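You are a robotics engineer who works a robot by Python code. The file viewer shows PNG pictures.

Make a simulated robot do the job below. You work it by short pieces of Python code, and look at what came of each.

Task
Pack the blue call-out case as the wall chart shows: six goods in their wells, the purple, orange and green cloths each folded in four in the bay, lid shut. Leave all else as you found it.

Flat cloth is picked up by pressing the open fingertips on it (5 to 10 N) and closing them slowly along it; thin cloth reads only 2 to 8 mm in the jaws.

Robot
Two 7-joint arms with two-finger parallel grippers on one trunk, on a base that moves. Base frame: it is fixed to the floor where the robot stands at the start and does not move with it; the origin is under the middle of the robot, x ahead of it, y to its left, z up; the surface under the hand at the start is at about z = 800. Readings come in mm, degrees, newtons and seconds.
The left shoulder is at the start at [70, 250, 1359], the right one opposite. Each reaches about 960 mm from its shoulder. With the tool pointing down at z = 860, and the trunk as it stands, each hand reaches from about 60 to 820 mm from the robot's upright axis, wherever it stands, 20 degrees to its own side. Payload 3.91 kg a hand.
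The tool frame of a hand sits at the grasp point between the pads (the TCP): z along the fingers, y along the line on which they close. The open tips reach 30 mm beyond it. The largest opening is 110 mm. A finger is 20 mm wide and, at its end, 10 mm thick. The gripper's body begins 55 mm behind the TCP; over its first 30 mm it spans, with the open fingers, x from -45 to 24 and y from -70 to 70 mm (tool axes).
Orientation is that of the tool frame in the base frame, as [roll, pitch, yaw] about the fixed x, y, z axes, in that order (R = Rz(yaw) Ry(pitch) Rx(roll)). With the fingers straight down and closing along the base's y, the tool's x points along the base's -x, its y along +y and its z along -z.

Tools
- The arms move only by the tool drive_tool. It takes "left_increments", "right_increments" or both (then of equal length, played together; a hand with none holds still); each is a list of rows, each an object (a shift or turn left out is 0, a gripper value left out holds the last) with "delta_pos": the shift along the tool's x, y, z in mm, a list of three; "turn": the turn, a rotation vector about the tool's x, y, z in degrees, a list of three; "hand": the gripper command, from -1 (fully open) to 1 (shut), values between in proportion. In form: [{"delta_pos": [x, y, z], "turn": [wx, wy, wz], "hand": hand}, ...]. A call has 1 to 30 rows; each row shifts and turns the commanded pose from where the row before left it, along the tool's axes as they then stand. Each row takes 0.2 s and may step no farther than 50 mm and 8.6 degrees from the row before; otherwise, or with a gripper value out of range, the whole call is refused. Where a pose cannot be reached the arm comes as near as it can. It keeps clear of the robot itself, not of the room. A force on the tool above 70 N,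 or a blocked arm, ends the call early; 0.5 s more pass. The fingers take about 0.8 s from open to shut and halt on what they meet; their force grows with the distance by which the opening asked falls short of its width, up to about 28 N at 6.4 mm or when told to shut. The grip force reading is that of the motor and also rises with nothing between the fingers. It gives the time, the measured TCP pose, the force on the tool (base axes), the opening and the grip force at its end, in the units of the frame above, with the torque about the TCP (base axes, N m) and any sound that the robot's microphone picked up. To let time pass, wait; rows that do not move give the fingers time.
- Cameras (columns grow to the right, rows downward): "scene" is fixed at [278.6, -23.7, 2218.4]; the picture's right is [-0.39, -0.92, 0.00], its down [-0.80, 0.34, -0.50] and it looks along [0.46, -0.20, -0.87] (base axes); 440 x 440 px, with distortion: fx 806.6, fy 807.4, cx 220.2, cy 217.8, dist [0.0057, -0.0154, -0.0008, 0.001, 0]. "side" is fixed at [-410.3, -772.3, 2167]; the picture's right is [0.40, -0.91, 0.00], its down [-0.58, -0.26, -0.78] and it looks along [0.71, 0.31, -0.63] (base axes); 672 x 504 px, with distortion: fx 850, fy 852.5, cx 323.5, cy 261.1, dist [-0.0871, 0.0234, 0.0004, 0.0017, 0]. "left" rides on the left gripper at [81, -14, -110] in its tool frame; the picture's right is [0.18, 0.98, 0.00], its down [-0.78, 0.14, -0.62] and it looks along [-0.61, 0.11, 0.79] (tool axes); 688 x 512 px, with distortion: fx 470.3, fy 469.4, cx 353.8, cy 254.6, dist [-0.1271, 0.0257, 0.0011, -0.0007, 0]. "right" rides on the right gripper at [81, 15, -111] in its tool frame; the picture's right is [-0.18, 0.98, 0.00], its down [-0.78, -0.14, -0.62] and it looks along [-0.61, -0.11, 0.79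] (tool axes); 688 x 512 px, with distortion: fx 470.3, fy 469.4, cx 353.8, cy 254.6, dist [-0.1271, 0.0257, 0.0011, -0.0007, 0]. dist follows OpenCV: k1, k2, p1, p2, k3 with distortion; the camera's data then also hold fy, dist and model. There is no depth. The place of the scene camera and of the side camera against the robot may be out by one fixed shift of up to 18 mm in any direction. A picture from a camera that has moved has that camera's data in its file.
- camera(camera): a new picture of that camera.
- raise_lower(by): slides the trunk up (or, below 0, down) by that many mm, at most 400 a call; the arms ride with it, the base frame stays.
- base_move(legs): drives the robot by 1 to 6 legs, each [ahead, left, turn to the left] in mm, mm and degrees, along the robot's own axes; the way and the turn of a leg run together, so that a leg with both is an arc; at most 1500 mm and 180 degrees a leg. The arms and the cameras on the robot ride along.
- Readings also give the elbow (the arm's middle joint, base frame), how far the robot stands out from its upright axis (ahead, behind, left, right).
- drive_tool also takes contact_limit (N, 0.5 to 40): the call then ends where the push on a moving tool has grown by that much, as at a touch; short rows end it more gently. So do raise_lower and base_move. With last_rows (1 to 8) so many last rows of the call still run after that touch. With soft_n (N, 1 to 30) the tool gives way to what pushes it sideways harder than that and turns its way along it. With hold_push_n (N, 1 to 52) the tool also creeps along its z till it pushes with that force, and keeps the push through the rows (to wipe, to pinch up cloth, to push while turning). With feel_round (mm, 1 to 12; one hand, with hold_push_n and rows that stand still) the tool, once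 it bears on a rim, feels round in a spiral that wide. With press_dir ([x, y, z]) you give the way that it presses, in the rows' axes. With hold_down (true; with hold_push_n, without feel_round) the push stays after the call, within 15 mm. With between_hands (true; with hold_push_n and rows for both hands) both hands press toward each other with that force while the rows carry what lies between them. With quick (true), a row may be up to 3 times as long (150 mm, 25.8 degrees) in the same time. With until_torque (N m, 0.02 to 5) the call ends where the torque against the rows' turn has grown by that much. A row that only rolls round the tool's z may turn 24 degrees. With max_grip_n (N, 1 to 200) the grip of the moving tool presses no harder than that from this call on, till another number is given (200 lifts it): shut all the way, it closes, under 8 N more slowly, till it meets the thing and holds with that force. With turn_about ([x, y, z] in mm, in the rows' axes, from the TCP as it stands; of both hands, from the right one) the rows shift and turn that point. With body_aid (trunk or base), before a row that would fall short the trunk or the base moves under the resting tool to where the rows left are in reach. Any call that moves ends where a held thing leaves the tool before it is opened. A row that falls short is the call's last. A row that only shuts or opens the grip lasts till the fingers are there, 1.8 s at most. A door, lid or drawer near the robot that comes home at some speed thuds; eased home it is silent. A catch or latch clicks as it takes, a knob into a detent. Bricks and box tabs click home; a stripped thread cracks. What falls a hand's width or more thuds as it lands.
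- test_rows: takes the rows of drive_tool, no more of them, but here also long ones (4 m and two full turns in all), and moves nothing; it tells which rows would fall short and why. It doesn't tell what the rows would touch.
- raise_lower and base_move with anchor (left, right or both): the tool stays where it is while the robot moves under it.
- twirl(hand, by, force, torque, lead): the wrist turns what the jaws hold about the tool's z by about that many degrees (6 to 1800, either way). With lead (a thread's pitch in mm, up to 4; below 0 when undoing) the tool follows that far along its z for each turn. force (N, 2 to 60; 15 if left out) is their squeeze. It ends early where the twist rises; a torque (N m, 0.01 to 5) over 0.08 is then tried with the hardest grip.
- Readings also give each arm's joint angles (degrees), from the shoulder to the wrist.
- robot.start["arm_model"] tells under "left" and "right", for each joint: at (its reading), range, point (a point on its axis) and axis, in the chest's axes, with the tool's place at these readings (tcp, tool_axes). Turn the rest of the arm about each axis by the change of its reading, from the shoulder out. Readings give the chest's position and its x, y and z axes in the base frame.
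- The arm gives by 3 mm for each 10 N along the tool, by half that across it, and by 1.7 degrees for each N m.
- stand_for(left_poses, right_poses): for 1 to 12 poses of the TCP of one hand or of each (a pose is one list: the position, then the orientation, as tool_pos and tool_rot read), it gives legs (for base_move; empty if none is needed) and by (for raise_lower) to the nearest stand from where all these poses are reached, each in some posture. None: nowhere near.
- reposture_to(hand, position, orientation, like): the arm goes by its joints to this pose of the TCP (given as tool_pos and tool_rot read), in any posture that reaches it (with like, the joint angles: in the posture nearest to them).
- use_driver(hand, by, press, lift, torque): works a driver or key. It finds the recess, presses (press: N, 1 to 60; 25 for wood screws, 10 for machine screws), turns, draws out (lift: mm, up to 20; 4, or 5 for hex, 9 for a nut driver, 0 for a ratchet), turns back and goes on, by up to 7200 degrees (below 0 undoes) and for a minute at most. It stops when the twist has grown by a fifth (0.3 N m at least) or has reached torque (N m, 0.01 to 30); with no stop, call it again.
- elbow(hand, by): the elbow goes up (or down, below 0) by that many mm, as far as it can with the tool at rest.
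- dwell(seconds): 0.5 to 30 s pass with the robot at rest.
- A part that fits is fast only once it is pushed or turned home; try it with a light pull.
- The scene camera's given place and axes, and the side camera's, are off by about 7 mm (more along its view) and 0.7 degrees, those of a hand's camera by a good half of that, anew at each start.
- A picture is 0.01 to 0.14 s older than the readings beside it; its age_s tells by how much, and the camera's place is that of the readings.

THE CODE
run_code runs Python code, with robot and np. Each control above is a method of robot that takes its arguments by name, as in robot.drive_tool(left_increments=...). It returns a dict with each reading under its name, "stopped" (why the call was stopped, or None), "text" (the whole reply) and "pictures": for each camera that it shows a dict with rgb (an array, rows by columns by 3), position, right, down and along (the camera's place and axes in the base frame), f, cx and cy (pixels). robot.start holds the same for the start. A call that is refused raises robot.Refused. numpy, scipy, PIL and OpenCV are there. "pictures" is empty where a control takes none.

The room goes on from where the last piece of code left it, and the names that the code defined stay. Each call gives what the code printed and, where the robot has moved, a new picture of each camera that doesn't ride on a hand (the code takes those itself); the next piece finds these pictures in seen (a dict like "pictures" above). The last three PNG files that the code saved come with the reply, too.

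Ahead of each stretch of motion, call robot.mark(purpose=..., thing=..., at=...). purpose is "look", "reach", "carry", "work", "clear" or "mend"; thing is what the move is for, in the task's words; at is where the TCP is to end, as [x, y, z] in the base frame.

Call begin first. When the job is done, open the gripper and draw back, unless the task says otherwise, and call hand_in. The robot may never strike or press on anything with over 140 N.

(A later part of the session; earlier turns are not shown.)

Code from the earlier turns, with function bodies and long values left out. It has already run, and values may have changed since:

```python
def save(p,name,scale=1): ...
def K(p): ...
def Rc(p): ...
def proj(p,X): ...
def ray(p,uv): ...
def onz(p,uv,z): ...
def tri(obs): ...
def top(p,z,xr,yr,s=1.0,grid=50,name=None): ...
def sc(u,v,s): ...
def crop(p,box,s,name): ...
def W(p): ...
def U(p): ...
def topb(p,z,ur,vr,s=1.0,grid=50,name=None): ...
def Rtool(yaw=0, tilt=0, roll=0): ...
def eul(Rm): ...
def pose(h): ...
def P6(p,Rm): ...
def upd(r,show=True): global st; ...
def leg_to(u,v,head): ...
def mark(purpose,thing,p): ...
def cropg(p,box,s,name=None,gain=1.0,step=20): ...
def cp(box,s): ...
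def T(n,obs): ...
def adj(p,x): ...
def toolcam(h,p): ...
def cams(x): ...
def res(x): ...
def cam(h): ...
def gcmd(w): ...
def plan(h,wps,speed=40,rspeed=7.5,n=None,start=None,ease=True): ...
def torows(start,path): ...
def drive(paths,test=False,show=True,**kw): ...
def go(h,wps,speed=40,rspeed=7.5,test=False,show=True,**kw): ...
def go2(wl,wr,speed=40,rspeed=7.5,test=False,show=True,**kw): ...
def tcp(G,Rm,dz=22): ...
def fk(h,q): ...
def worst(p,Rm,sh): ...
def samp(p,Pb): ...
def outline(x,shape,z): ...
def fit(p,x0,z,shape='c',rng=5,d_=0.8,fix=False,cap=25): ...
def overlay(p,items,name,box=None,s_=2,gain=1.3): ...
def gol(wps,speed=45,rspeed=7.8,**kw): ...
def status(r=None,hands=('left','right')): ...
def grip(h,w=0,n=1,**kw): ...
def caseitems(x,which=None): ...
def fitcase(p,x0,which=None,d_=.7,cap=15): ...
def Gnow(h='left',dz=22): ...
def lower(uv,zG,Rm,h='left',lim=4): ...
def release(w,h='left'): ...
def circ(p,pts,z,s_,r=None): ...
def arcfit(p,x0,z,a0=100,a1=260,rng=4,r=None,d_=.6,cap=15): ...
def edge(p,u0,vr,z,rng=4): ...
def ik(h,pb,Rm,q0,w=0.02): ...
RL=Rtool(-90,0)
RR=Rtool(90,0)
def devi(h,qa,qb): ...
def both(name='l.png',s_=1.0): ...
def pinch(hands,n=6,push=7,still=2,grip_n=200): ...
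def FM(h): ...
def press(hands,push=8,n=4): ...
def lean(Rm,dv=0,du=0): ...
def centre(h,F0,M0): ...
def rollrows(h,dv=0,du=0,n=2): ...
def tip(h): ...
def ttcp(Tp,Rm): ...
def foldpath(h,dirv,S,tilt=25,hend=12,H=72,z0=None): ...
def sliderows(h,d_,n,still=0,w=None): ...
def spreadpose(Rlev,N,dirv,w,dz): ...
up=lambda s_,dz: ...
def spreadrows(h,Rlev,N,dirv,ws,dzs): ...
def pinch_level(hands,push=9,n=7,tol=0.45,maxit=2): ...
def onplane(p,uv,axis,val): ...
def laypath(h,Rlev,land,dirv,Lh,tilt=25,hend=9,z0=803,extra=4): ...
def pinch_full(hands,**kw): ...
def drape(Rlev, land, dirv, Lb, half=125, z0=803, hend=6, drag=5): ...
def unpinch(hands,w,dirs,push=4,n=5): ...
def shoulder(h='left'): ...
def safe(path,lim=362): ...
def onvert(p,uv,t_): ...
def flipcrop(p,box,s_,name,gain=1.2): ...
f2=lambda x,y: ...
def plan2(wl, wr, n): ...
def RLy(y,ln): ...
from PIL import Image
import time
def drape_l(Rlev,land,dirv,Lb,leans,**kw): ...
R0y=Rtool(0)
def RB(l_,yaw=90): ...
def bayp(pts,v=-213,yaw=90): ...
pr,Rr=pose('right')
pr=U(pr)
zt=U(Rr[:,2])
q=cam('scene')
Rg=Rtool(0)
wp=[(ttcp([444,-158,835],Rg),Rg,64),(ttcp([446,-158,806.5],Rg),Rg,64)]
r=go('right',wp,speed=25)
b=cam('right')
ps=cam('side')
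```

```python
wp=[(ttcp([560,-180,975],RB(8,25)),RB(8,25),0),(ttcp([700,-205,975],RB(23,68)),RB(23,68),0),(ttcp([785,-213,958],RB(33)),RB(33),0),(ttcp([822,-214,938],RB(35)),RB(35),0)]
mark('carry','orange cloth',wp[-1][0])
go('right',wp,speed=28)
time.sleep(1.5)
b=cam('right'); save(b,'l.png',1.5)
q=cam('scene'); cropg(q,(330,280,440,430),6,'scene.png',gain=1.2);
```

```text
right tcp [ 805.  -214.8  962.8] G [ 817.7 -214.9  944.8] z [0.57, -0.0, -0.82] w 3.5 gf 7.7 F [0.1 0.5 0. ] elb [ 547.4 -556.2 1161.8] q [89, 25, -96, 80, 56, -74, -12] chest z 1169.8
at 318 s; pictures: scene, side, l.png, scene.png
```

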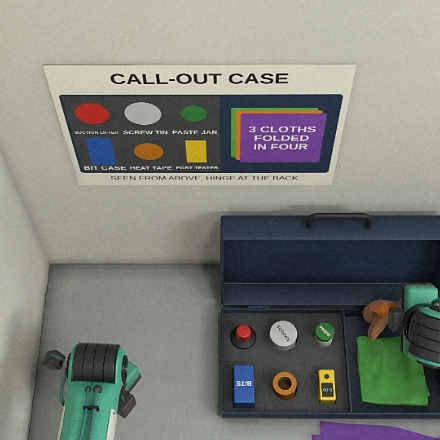

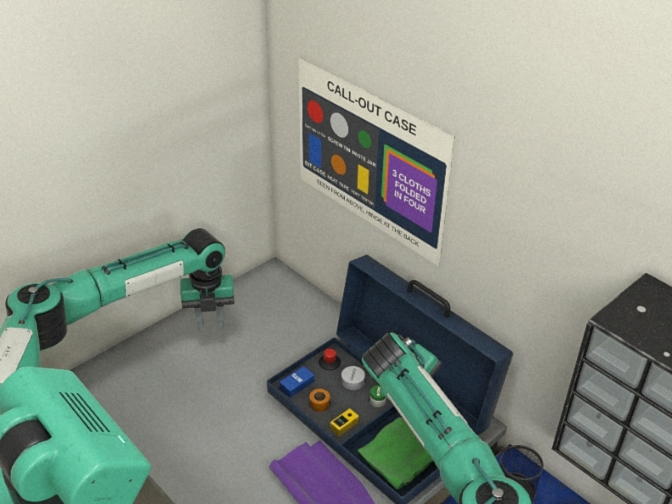

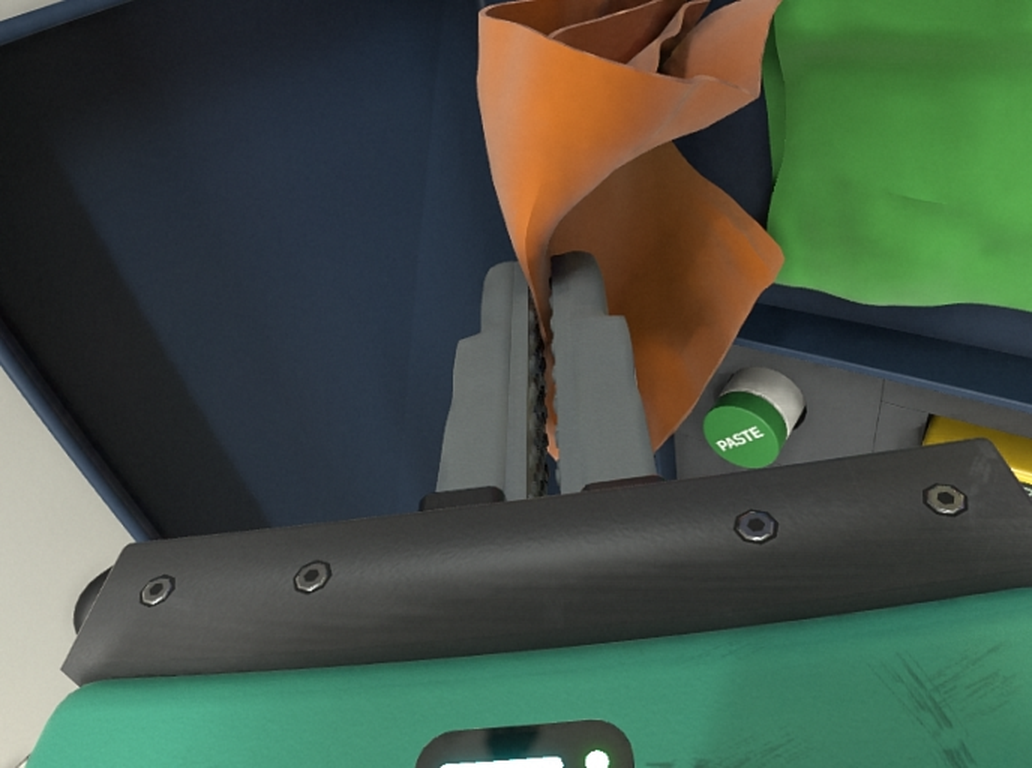

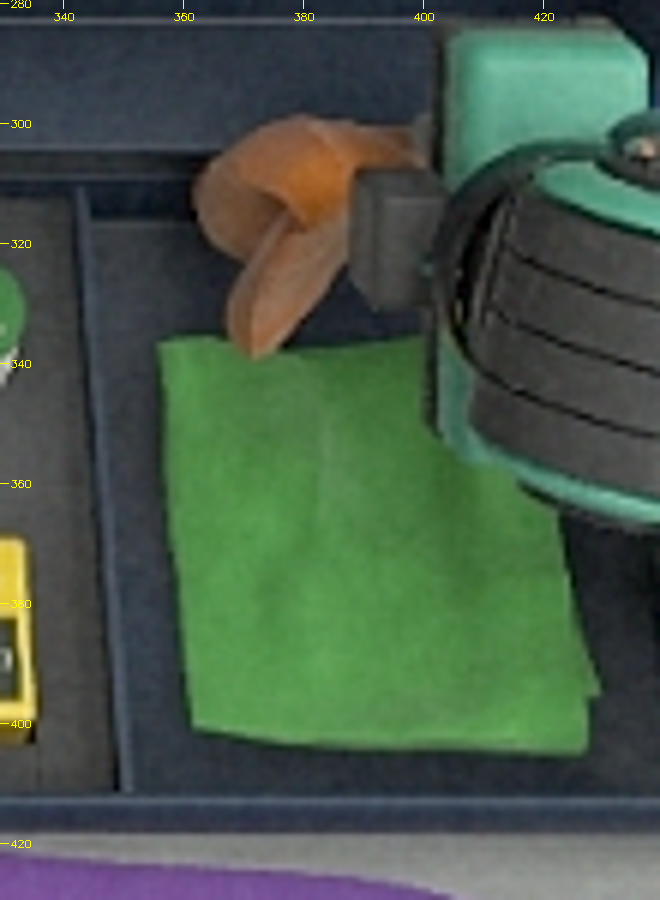

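```python
T('corner',[(b,(522,175)),(q,(372,339))]); print(tip('right'))
T('green far-left',[(b,(517,187)),(q,(356,336.5))])
ps=cam('side'); T('green near-left',[(ps,(357.5,449)),(q,(361.5,400.5))]);T('green far-left',[(ps,(398,416.5)),(q,(356,336.5))])
for uv in [(517,187),(560,198),(620,204),(685,203)]: print(U(onz(b,uv,812)))
r=robot.camera(camera='right'); print(r['text'][:1500])
```

```text
corner [ 800.  -175.4  842.8] [1.4, 1.4]
[ 822.3 -214.9  938.3]
green far-left [ 812.9 -151.3  817.7] [3.1, 3.1]
green near-left [ 697.3 -151.7  815.5] [0.6, 0.6]
green far-left [ 815.  -150.8  819.8] [0.3, 0.3]
[ 811.6 -148.5  812. ]
[ 786.4 -146.3  812. ]
[ 754.7 -149.5  812. ]
[ 724.5 -157.1  812. ]
taken
at 318 s; pictures: none, as the robot has not moved
```

```python
wp=bayp([(834,922,35),(827,906,35),(797,886,34),(762,857,33),(734,835,32),(717,824,32)],v=-214)
mark('carry','orange cloth',wp[-1][0])
go('right',wp,speed=13)
b=cam('right'); save(b,'l.png',1.5)
q=cam('scene'); cropg(q,(330,290,440,430),6,'scene.png',gain=1.2);
```

```text
right tcp [ 701.7 -213.6  849.1] G [ 713.4 -213.7  830.5] z [0.53, -0.0, -0.85] w 3.5 gf 8.5 F [0.3 0.3 0.1] elb [ 539.2 -570.6 1103. ] q [80, 26, -100, 94, 46, -76, 3] chest z 1170.3
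at 321 s; pictures: scene, side, l.png, scene.png
```

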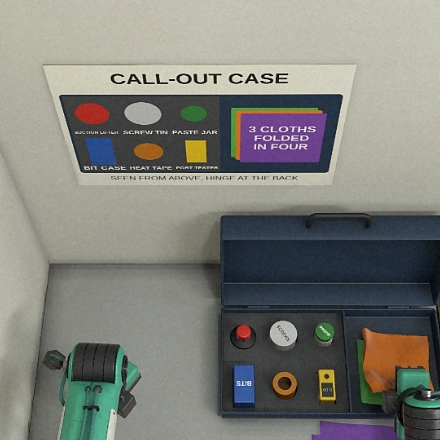

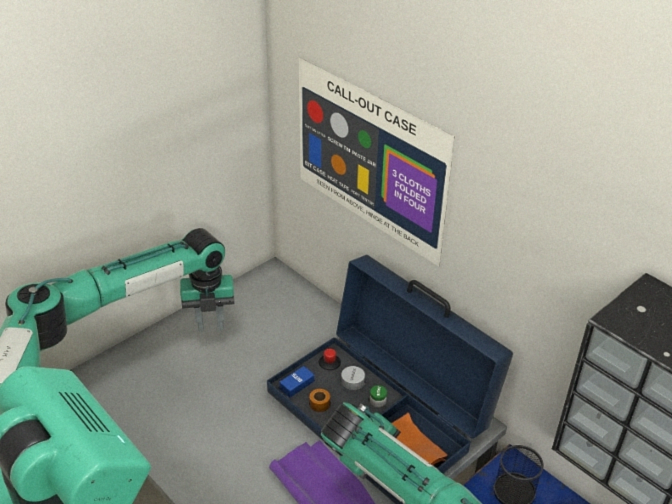

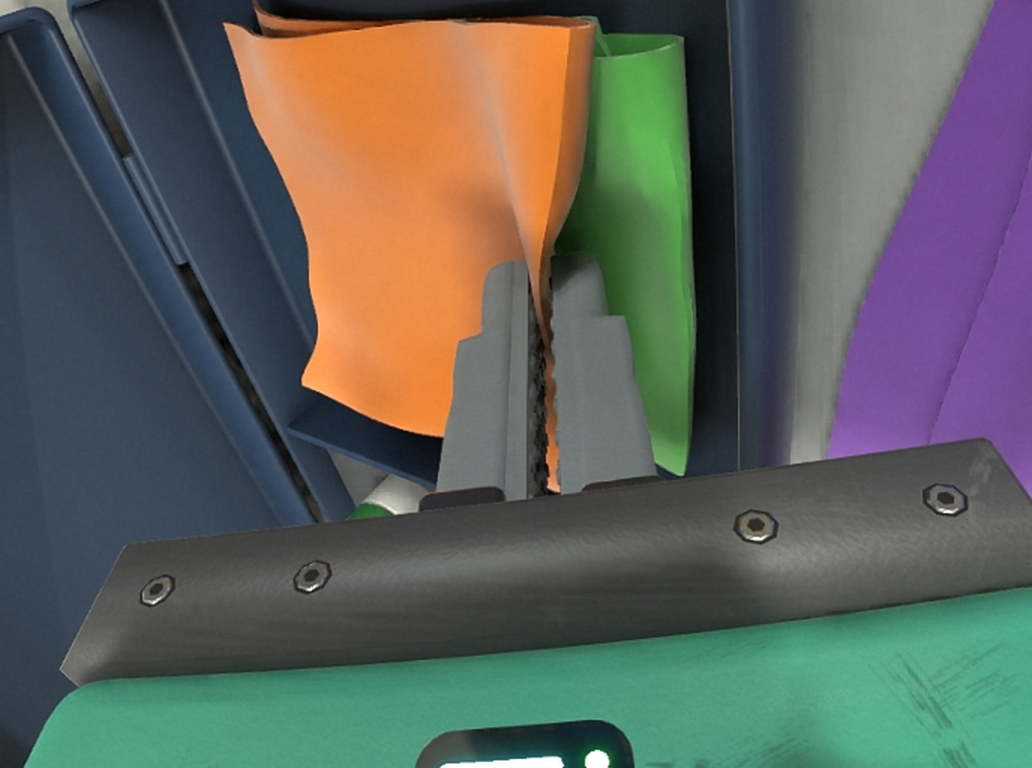

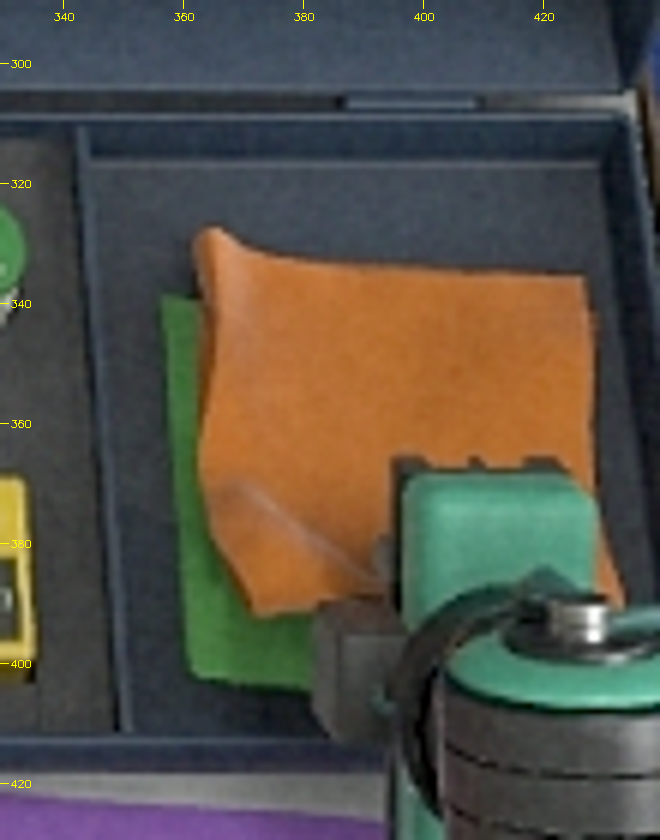

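```python
mark('clear','orange cloth',(668,-213,900))
grip('right',12,n=2)
pr,Rr=pose('right'); pr=U(pr); zt=U(Rr[:,2])
wp=[(pr-zt*22+[-3,0,0],RB(32),12),(pr-zt*62,RB(30),14),(ttcp([625,-200,895],RB(12,45)),RB(12,45),40),(ttcp([560,-188,905],Rtool(-5)),Rtool(-5),70)]
go('right',wp[:2],speed=18)
b0=cam('right'); save(b0,'l0.png',1.5)
mark('reach','purple cloth',wp[-1][0])
go('right',wp[2:],speed=35)
b=cam('right'); 
topb(b,802,(480,700),(-350,-30),3,grid=20,name='t.png'); save(b,'l.png',1.5)
```

```text
right tcp [ 701.5 -213.7  849.2] G [ 713.2 -213.8  830.6] z [0.53, -0.0, -0.85] w 12.5 gf 0.1 F [0.4 0.4 0.1] elb [ 539.2 -570.6 1103. ] q [80, 26, -100, 94, 46, -76, 3] chest z 1170.3
right tcp [ 668.2 -214.   901.7] G [ 679.3 -213.9  882.7] z [0.5, 0.0, -0.87] w 12.5 gf 0.1 F [0.3 0.3 0. ] elb [ 541.7 -580.7 1130. ] q [84, 28, -98, 102, 52, -82, 3] chest z 1170.3
right tcp [ 560.3 -187.3  935.8] G [ 560.3 -187.2  913.8] z [-0.0, 0.01, -1.0] w 68.5 gf 0.0 F [ 0.1 -0.4  0.1] elb [ 535.7 -556.9 1075. ] q [74, 24, -77, 102, 77, -98, 95] chest z 1170.5
at 332 s; pictures: scene, side, l0.png, t.png, l.png
```

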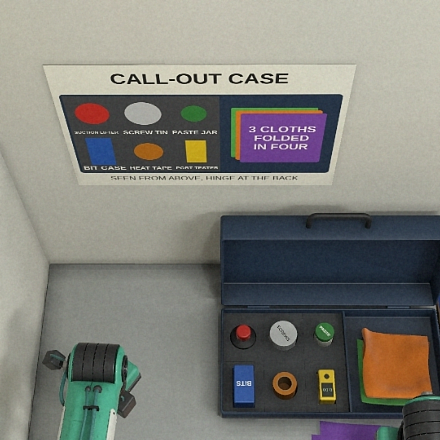

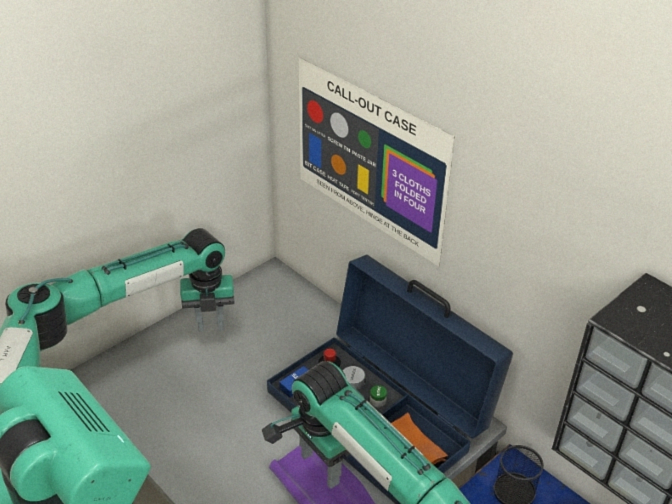

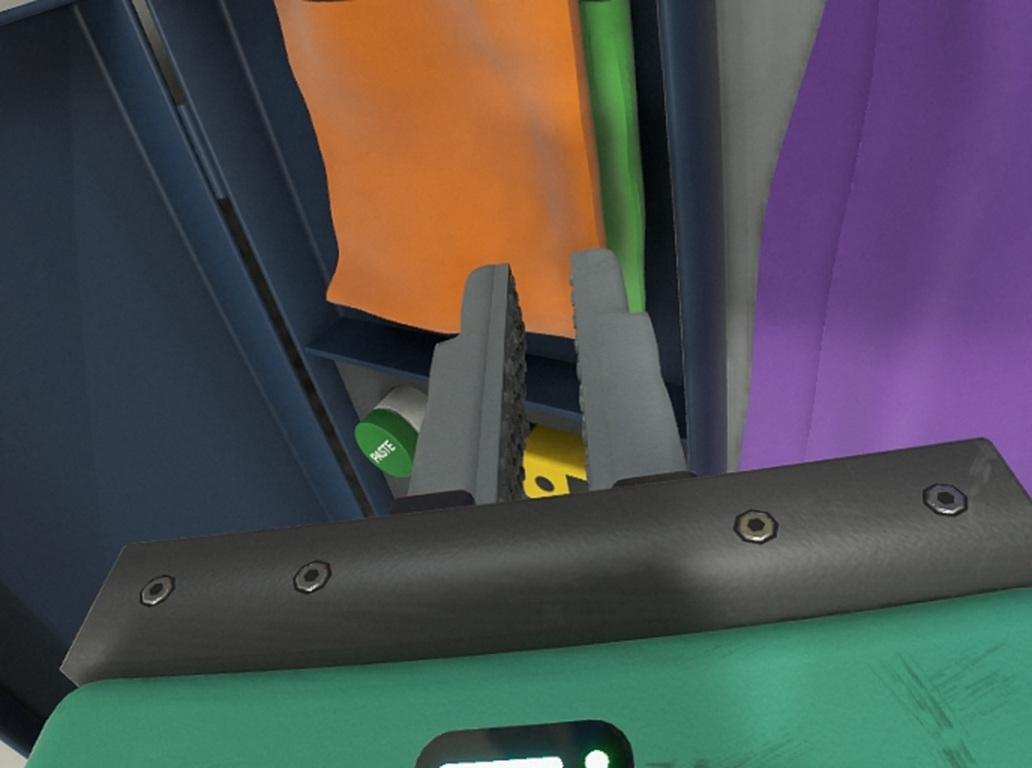

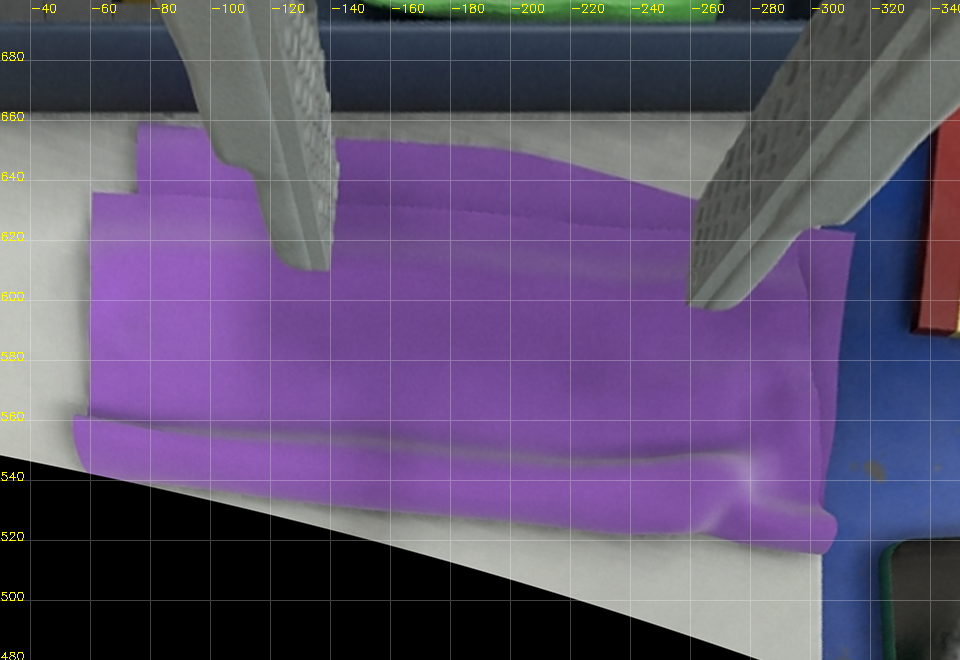

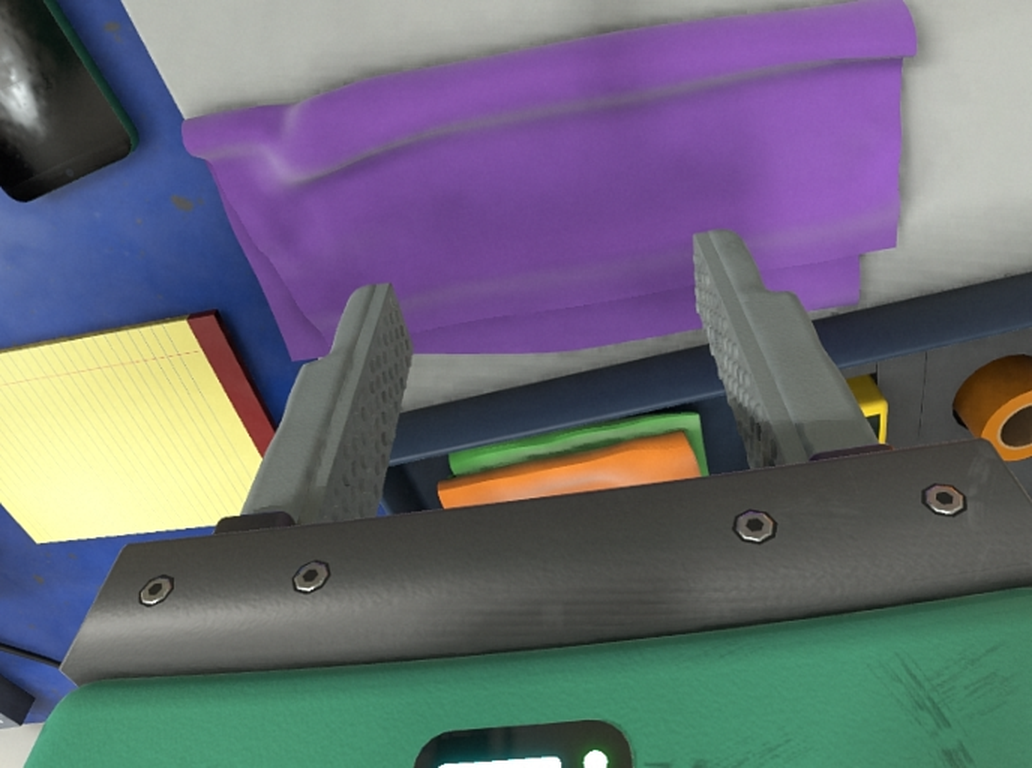

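```python
SHOW=['left','right']
RLp=Rtool(-93); RRp=Rtool(87)
pl=U(pose('left')[0]); pr=U(pose('right')[0]); print(pl,pr)
wl=[(np.array([610,170,935.]),Rtool(-113),30),(np.array([605,10,925.]),Rtool(-100),26),(ttcp([622,-85,840],RLp),RLp,26)]
wr=[(np.array([570,-235,935.]),Rtool(28),55),(np.array([590,-265,915.]),Rtool(62),36),(ttcp([601,-269,837],RRp),RRp,26)]
P=plan2(wl,wr,15); assert safe(P['left'])
print([round(max(np.linalg.norm(r_[k]) for r_ in torows(pose(h),P[h])),1) for h in P for k in('delta_pos','turn')])
r=robot.test_rows(**{h+'_increments':torows(pose(h),P[h]) for h in P}); print(r['text'])
assert 'every row' in r['text']
mark('mend','purple cloth',(610,-177,868))
drive(P)
a,b=both('l.png')
A_=topb(a,805,(520,690),(-170,-30),4,grid=20); B_=topb(b,802,(510,680),(-330,-190),4,grid=20)
Image.fromarray(np.hstack([np.array(A_),np.array(B_)])).save('t.png')
```

```text
[665.4 274.2 897.5] [ 560.3 -187.3  935.8]
max reach 696 worst elbow v 305
[np.float64(39.1), np.float64(2.9), np.float64(12.1), np.float64(7.5)]
every row is in reach
left tcp [621.2 -84.5 869.4] G [621.2 -84.3 847.4] z [-0.0, 0.01, -1.0] w 25.6 gf 0.0 F [0.1 0.2 0.6] elb [ 365.8  181.8 1109.9] q [81, 19, -93, 83, 82, -83, -43] chest z 1170.5
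right tcp [ 600.9 -269.5  867.6] G [ 600.9 -269.5  845.6] z [-0.0, 0.0, -1.0] w 25.6 gf 0.0 F [-0.1 -0.3  0. ] elb [ 517.8 -631.9 1076.1] q [73, 35, -85, 102, 76, -88, -6] chest z 1170.5
at 336 s; pictures: scene, side, l.png, t.png
```

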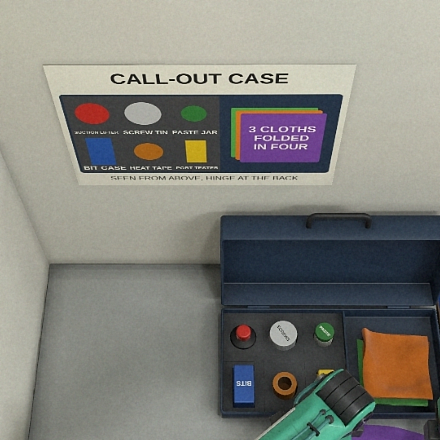

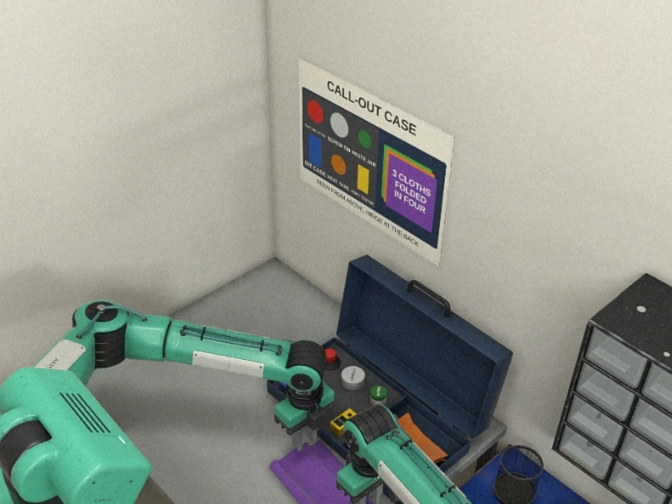

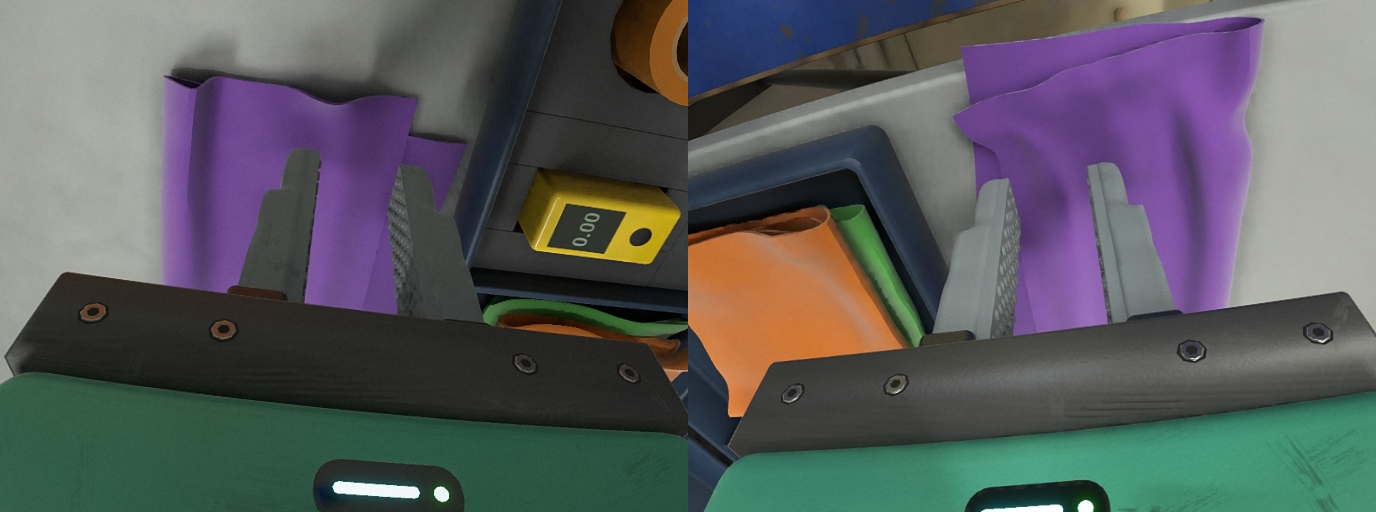

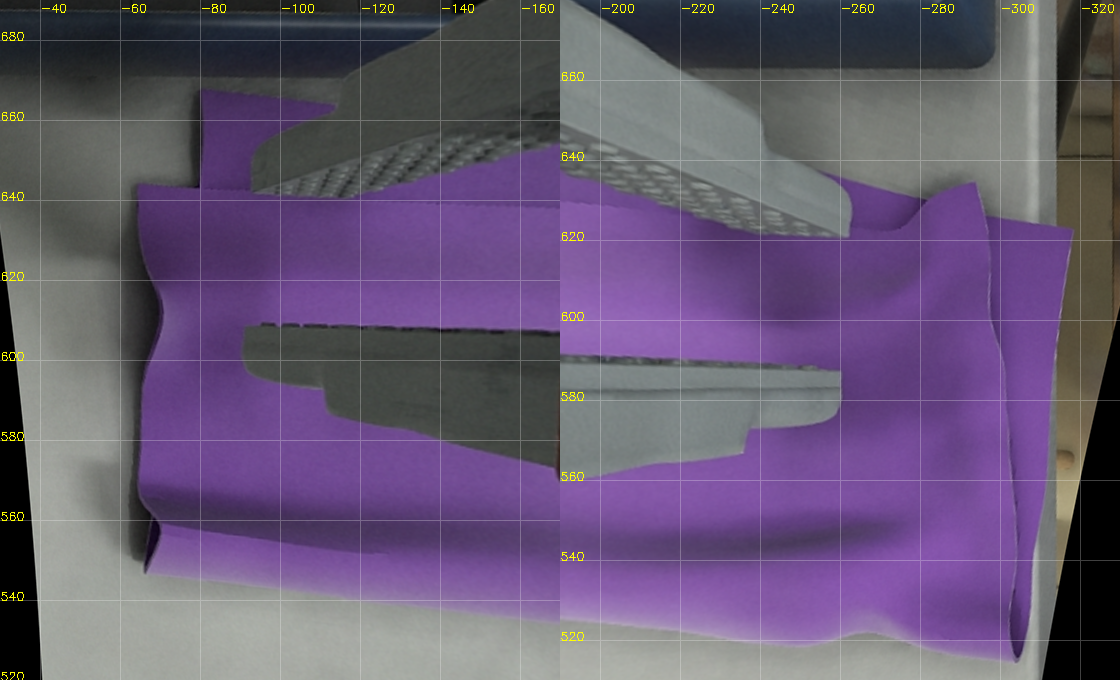

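```python
mark('mend','purple cloth',(611,-179,833))
go2([(ttcp([621,-87,809],RLp),RLp,26)],[(ttcp([601,-271,806],RRp),RRp,26)],speed=14)
pinch_full(['left','right'],push=8)
a,b=both('l.png')
```

```text
left tcp [621.2 -86.6 838.3] G [621.3 -86.6 816.3] z [0.0, -0.0, -1.0] w 25.6 gf 0.0 F [-0.  -0.2  0.6] elb [ 364.5  178.  1093.1] q [78, 18, -94, 82, 80, -81, -43] chest z 1170.5
right tcp [ 600.8 -270.6  835.6] G [ 600.7 -270.6  813.6] z [-0.0, 0.0, -1.0] w 25.6 gf 0.0 F [ 0.1 -0.2  0.2] elb [ 514.5 -631.5 1060.9] q [71, 35, -86, 101, 73, -86, -7] chest z 1170.5
left tcp [621.2 -87.2 835. ] G [621.4 -87.2 813. ] z [0.01, -0.0, -1.0] w 25.6 gf 0.4 F [-0.3  0.7  6.8] elb [ 364.6  177.2 1090.1] q [78, 18, -94, 81, 79, -80, -43] chest z 1171.0
right tcp [ 600.4 -271.   831. ] G [ 600.5 -271.   809. ] z [0.0, 0.0, -1.0] w 25.6 gf 0.1 F [-0.4 -1.4  9.7] elb [ 513.  -630.8 1058. ] q [70, 35, -86, 100, 72, -85, -7] chest z 1171.0
left load centre along y -1.2 of 16.0 fz 6.2
right load centre along y -12.6 of 16.0 fz 9.5
left load centre along y 0.7 of 16.0 fz 8.0
right load centre along y 9.3 of 16.0 fz 8.6
left tcp [621.2 -87.3 835. ] G [621.5 -87.4 813. ] z [0.01, -0.0, -1.0] w 2.2 gf 28.2 F [ 1.4 -0.6  7.4] elb [ 364.6  177.7 1090.1] q [78, 18, -94, 81, 79, -80, -44] chest z 1170.7
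right tcp [ 601. -270.  831.] G [ 601.3 -269.9  809. ] z [0.01, 0.0, -1.0] w 2.2 gf 28.8 F [-0.7 -0.5  7.8] elb [ 514.1 -630.7 1057.8] q [70, 35, -86, 100, 72, -85, -7] chest z 1170.7
at 342 s; pictures: scene, side, l.png
```

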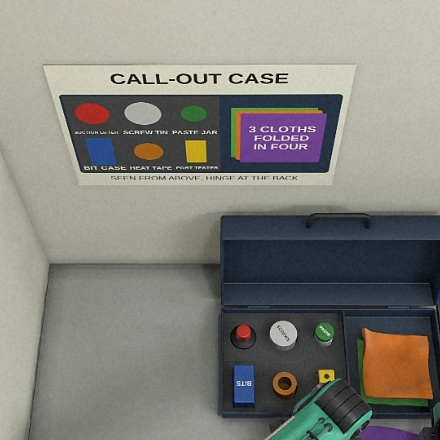

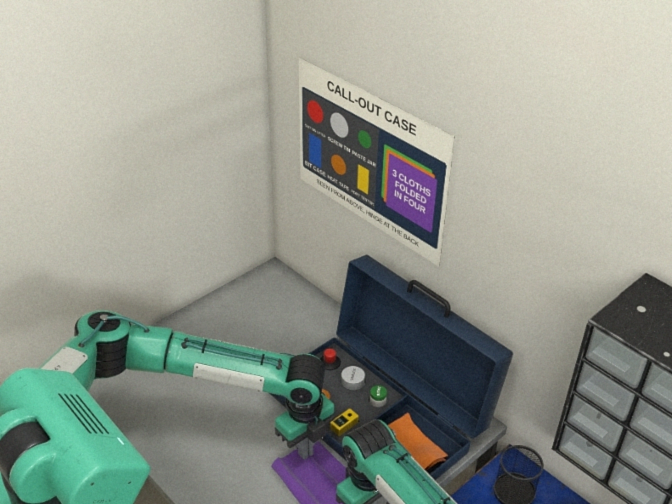

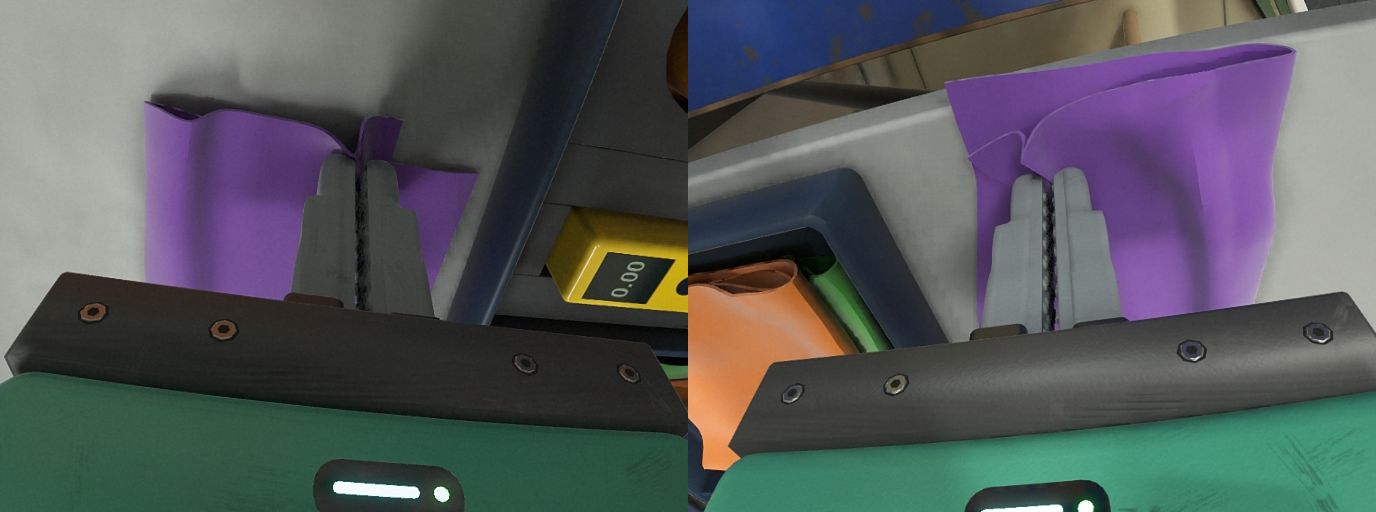

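```python
pl=U(pose('left')[0]); pr=U(pose('right')[0])
wl=[(pl+[-8,1,26],RLp),(np.array([590,-74,950.]),Rtool(-92)),(np.array([598,-62,1066.]),RL)]
wr=[(pr+[-6,1,26],RRp),(np.array([576,-257.5,947.]),Rtool(88)),(np.array([590,-246,1063.]),RR)]
P=plan2(wl,wr,14); assert safe(P['left'])
mark('mend','purple cloth',(594,-154,1065))
drive(P); time.sleep(2)
a,b=both('l.png')
ps=cam('side'); cropg(ps,(230,340,430,504),5,'side.png');
```

```text
max reach 616 worst elbow v 213
left tcp [ 599.7  -61.3 1061.9] G [ 599.6  -61.3 1039.9] z [-0.01, -0.0, -1.0] w 2.2 gf 28.1 F [0. 0. 0.] elb [ 350.3  211.  1204. ] q [95, 24, -84, 89, 94, -98, -38] chest z 1171.0
right tcp [ 591.1 -245.5 1058.7] G [ 590.9 -245.5 1036.7] z [-0.01, -0.0, -1.0] w 2.2 gf 28.6 F [-0.1 -0.2 -0.2] elb [ 537.5 -606.4 1180.1] q [91, 32, -79, 102, 93, -101, -4] chest z 1171.0
at 348 s; pictures: scene, side, l.png, side.png
```

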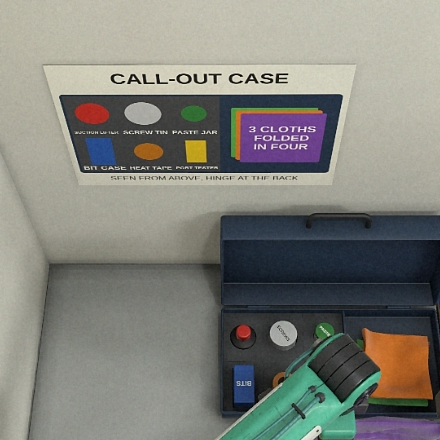

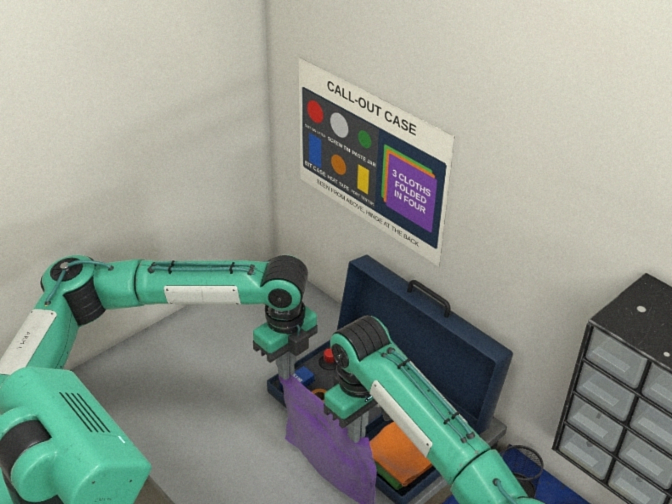

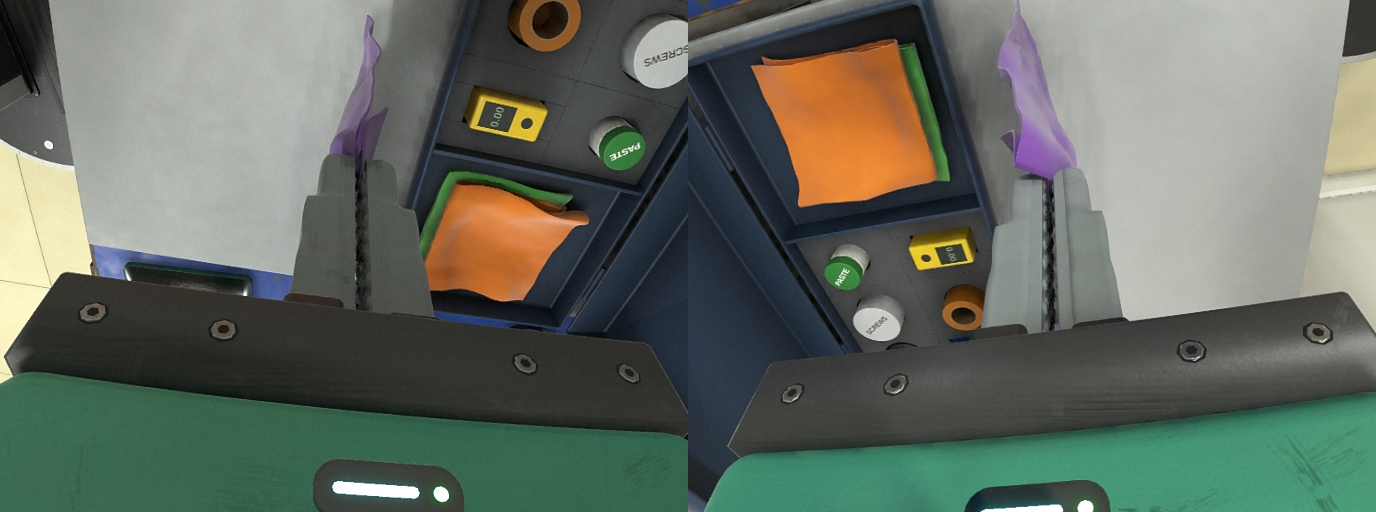

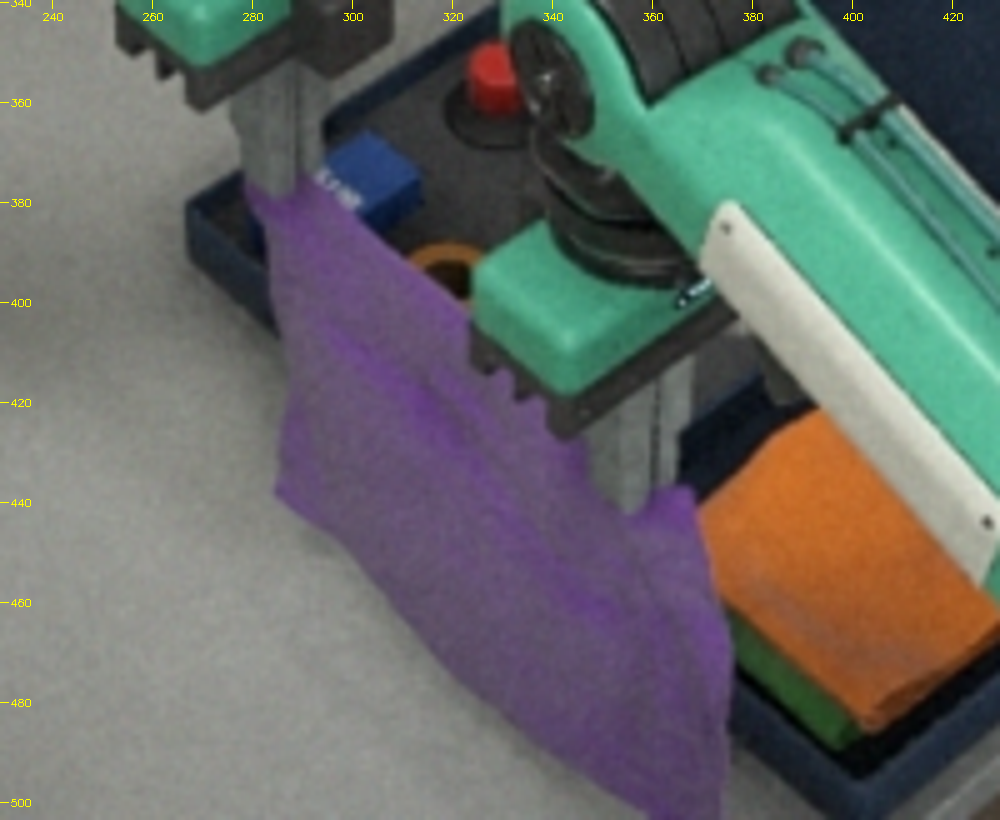

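```python
T('BL',[(a,(369,16)),(ps,(285,438))]); print(tip('left'),tip('right'))
for uv in [(285,438),(300,452),(320,475),(340,491),(358,502)]: print(onplane(ps,uv,0,596))
im=np.vstack([cropg(a,(400,150,620,310),4.5,gain=1.3),cropg(b,(40,20,260,220),4.5,gain=1.3)]); Image.fromarray(im).save('l.png')
```

```text
BL [605.2 -42.3 827.2] [1.7, 1.7]
[ 599.5  -61.3 1031.9] [ 590.8 -245.5 1028.7]
[596.  -51.2 842.5]
[596.  -95.7 841.1]
[ 596.  -153.2  825.6]
[ 596.  -208.7  832.1]
[ 596.  -256.2  847.9]
at 348 s; pictures: l.png
```

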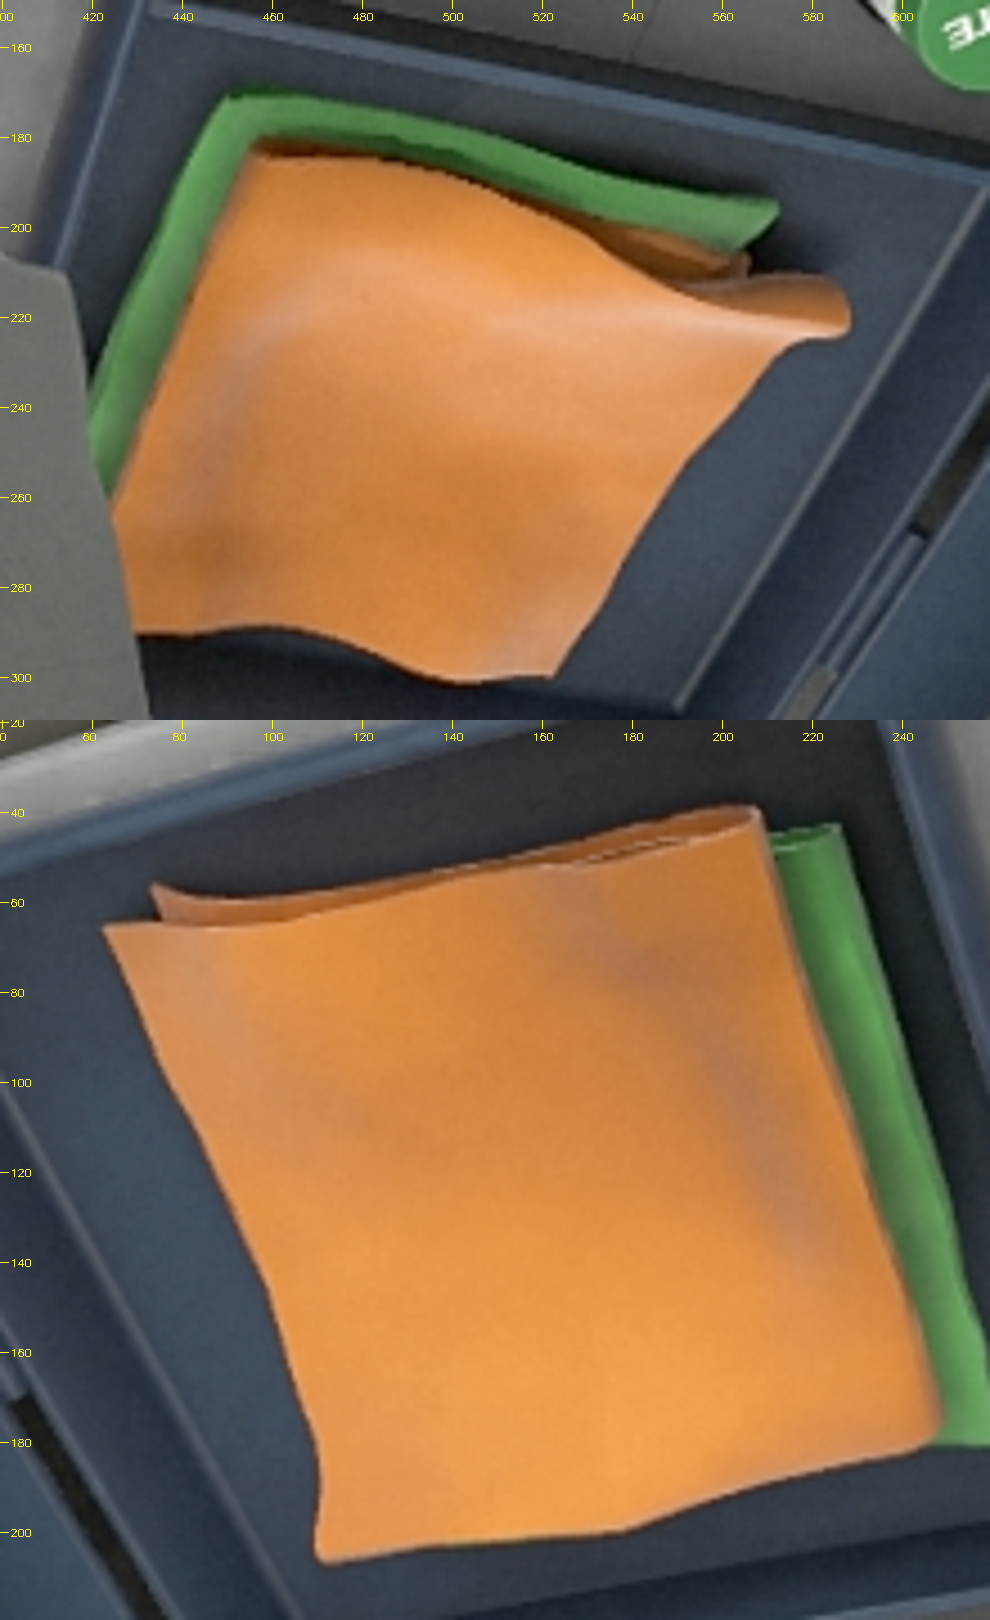

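```python
wl=drape(RL,(591,-61.5),(-1,0),212,half=123,z0=804,hend=11,drag=6); wr=drape(RR,(583,-245.5),(-1,0),212,half=123,z0=801,hend=11,drag=6)
P=plan2(wl[1:],wr[1:],21); assert safe(P['left'])
r=robot.test_rows(**{h+'_increments':torows(pose(h),P[h]) for h in P}); print(r['text']); assert 'every row' in r['text']
mark('work','purple cloth',(wl[-1][0]+wr[-1][0])/2)
drive(P)
a,b=both('l.png')
A_=topb(a,805,(450,630),(-140,-10),4,grid=20); B_=topb(b,802,(442,622),(-300,-170),4,grid=20)
Image.fromarray(np.hstack([np.array(A_),np.array(B_)])).save('t.png')
```

```text
max reach 574 worst elbow v 270
every row is in reach
left tcp [556.2 -61.3 845.1] G [556.3 -61.4 823.1] z [0.0, -0.0, -1.0] w 2.2 gf 28.0 F [ 0.3 -0.5  0.1] elb [ 328.5  228.9 1093.1] q [78, 27, -94, 96, 78, -82, -35] chest z 1171.7
right tcp [ 548.5 -246.3  842. ] G [ 548.5 -246.3  820. ] z [-0.0, 0.0, -1.0] w 2.2 gf 28.0 F [-0.4  0.2 -0.1] elb [ 521.5 -615.4 1070.9] q [73, 33, -90, 107, 73, -85, 0] chest z 1171.7
at 353 s; pictures: scene, side, l.png, t.png
```

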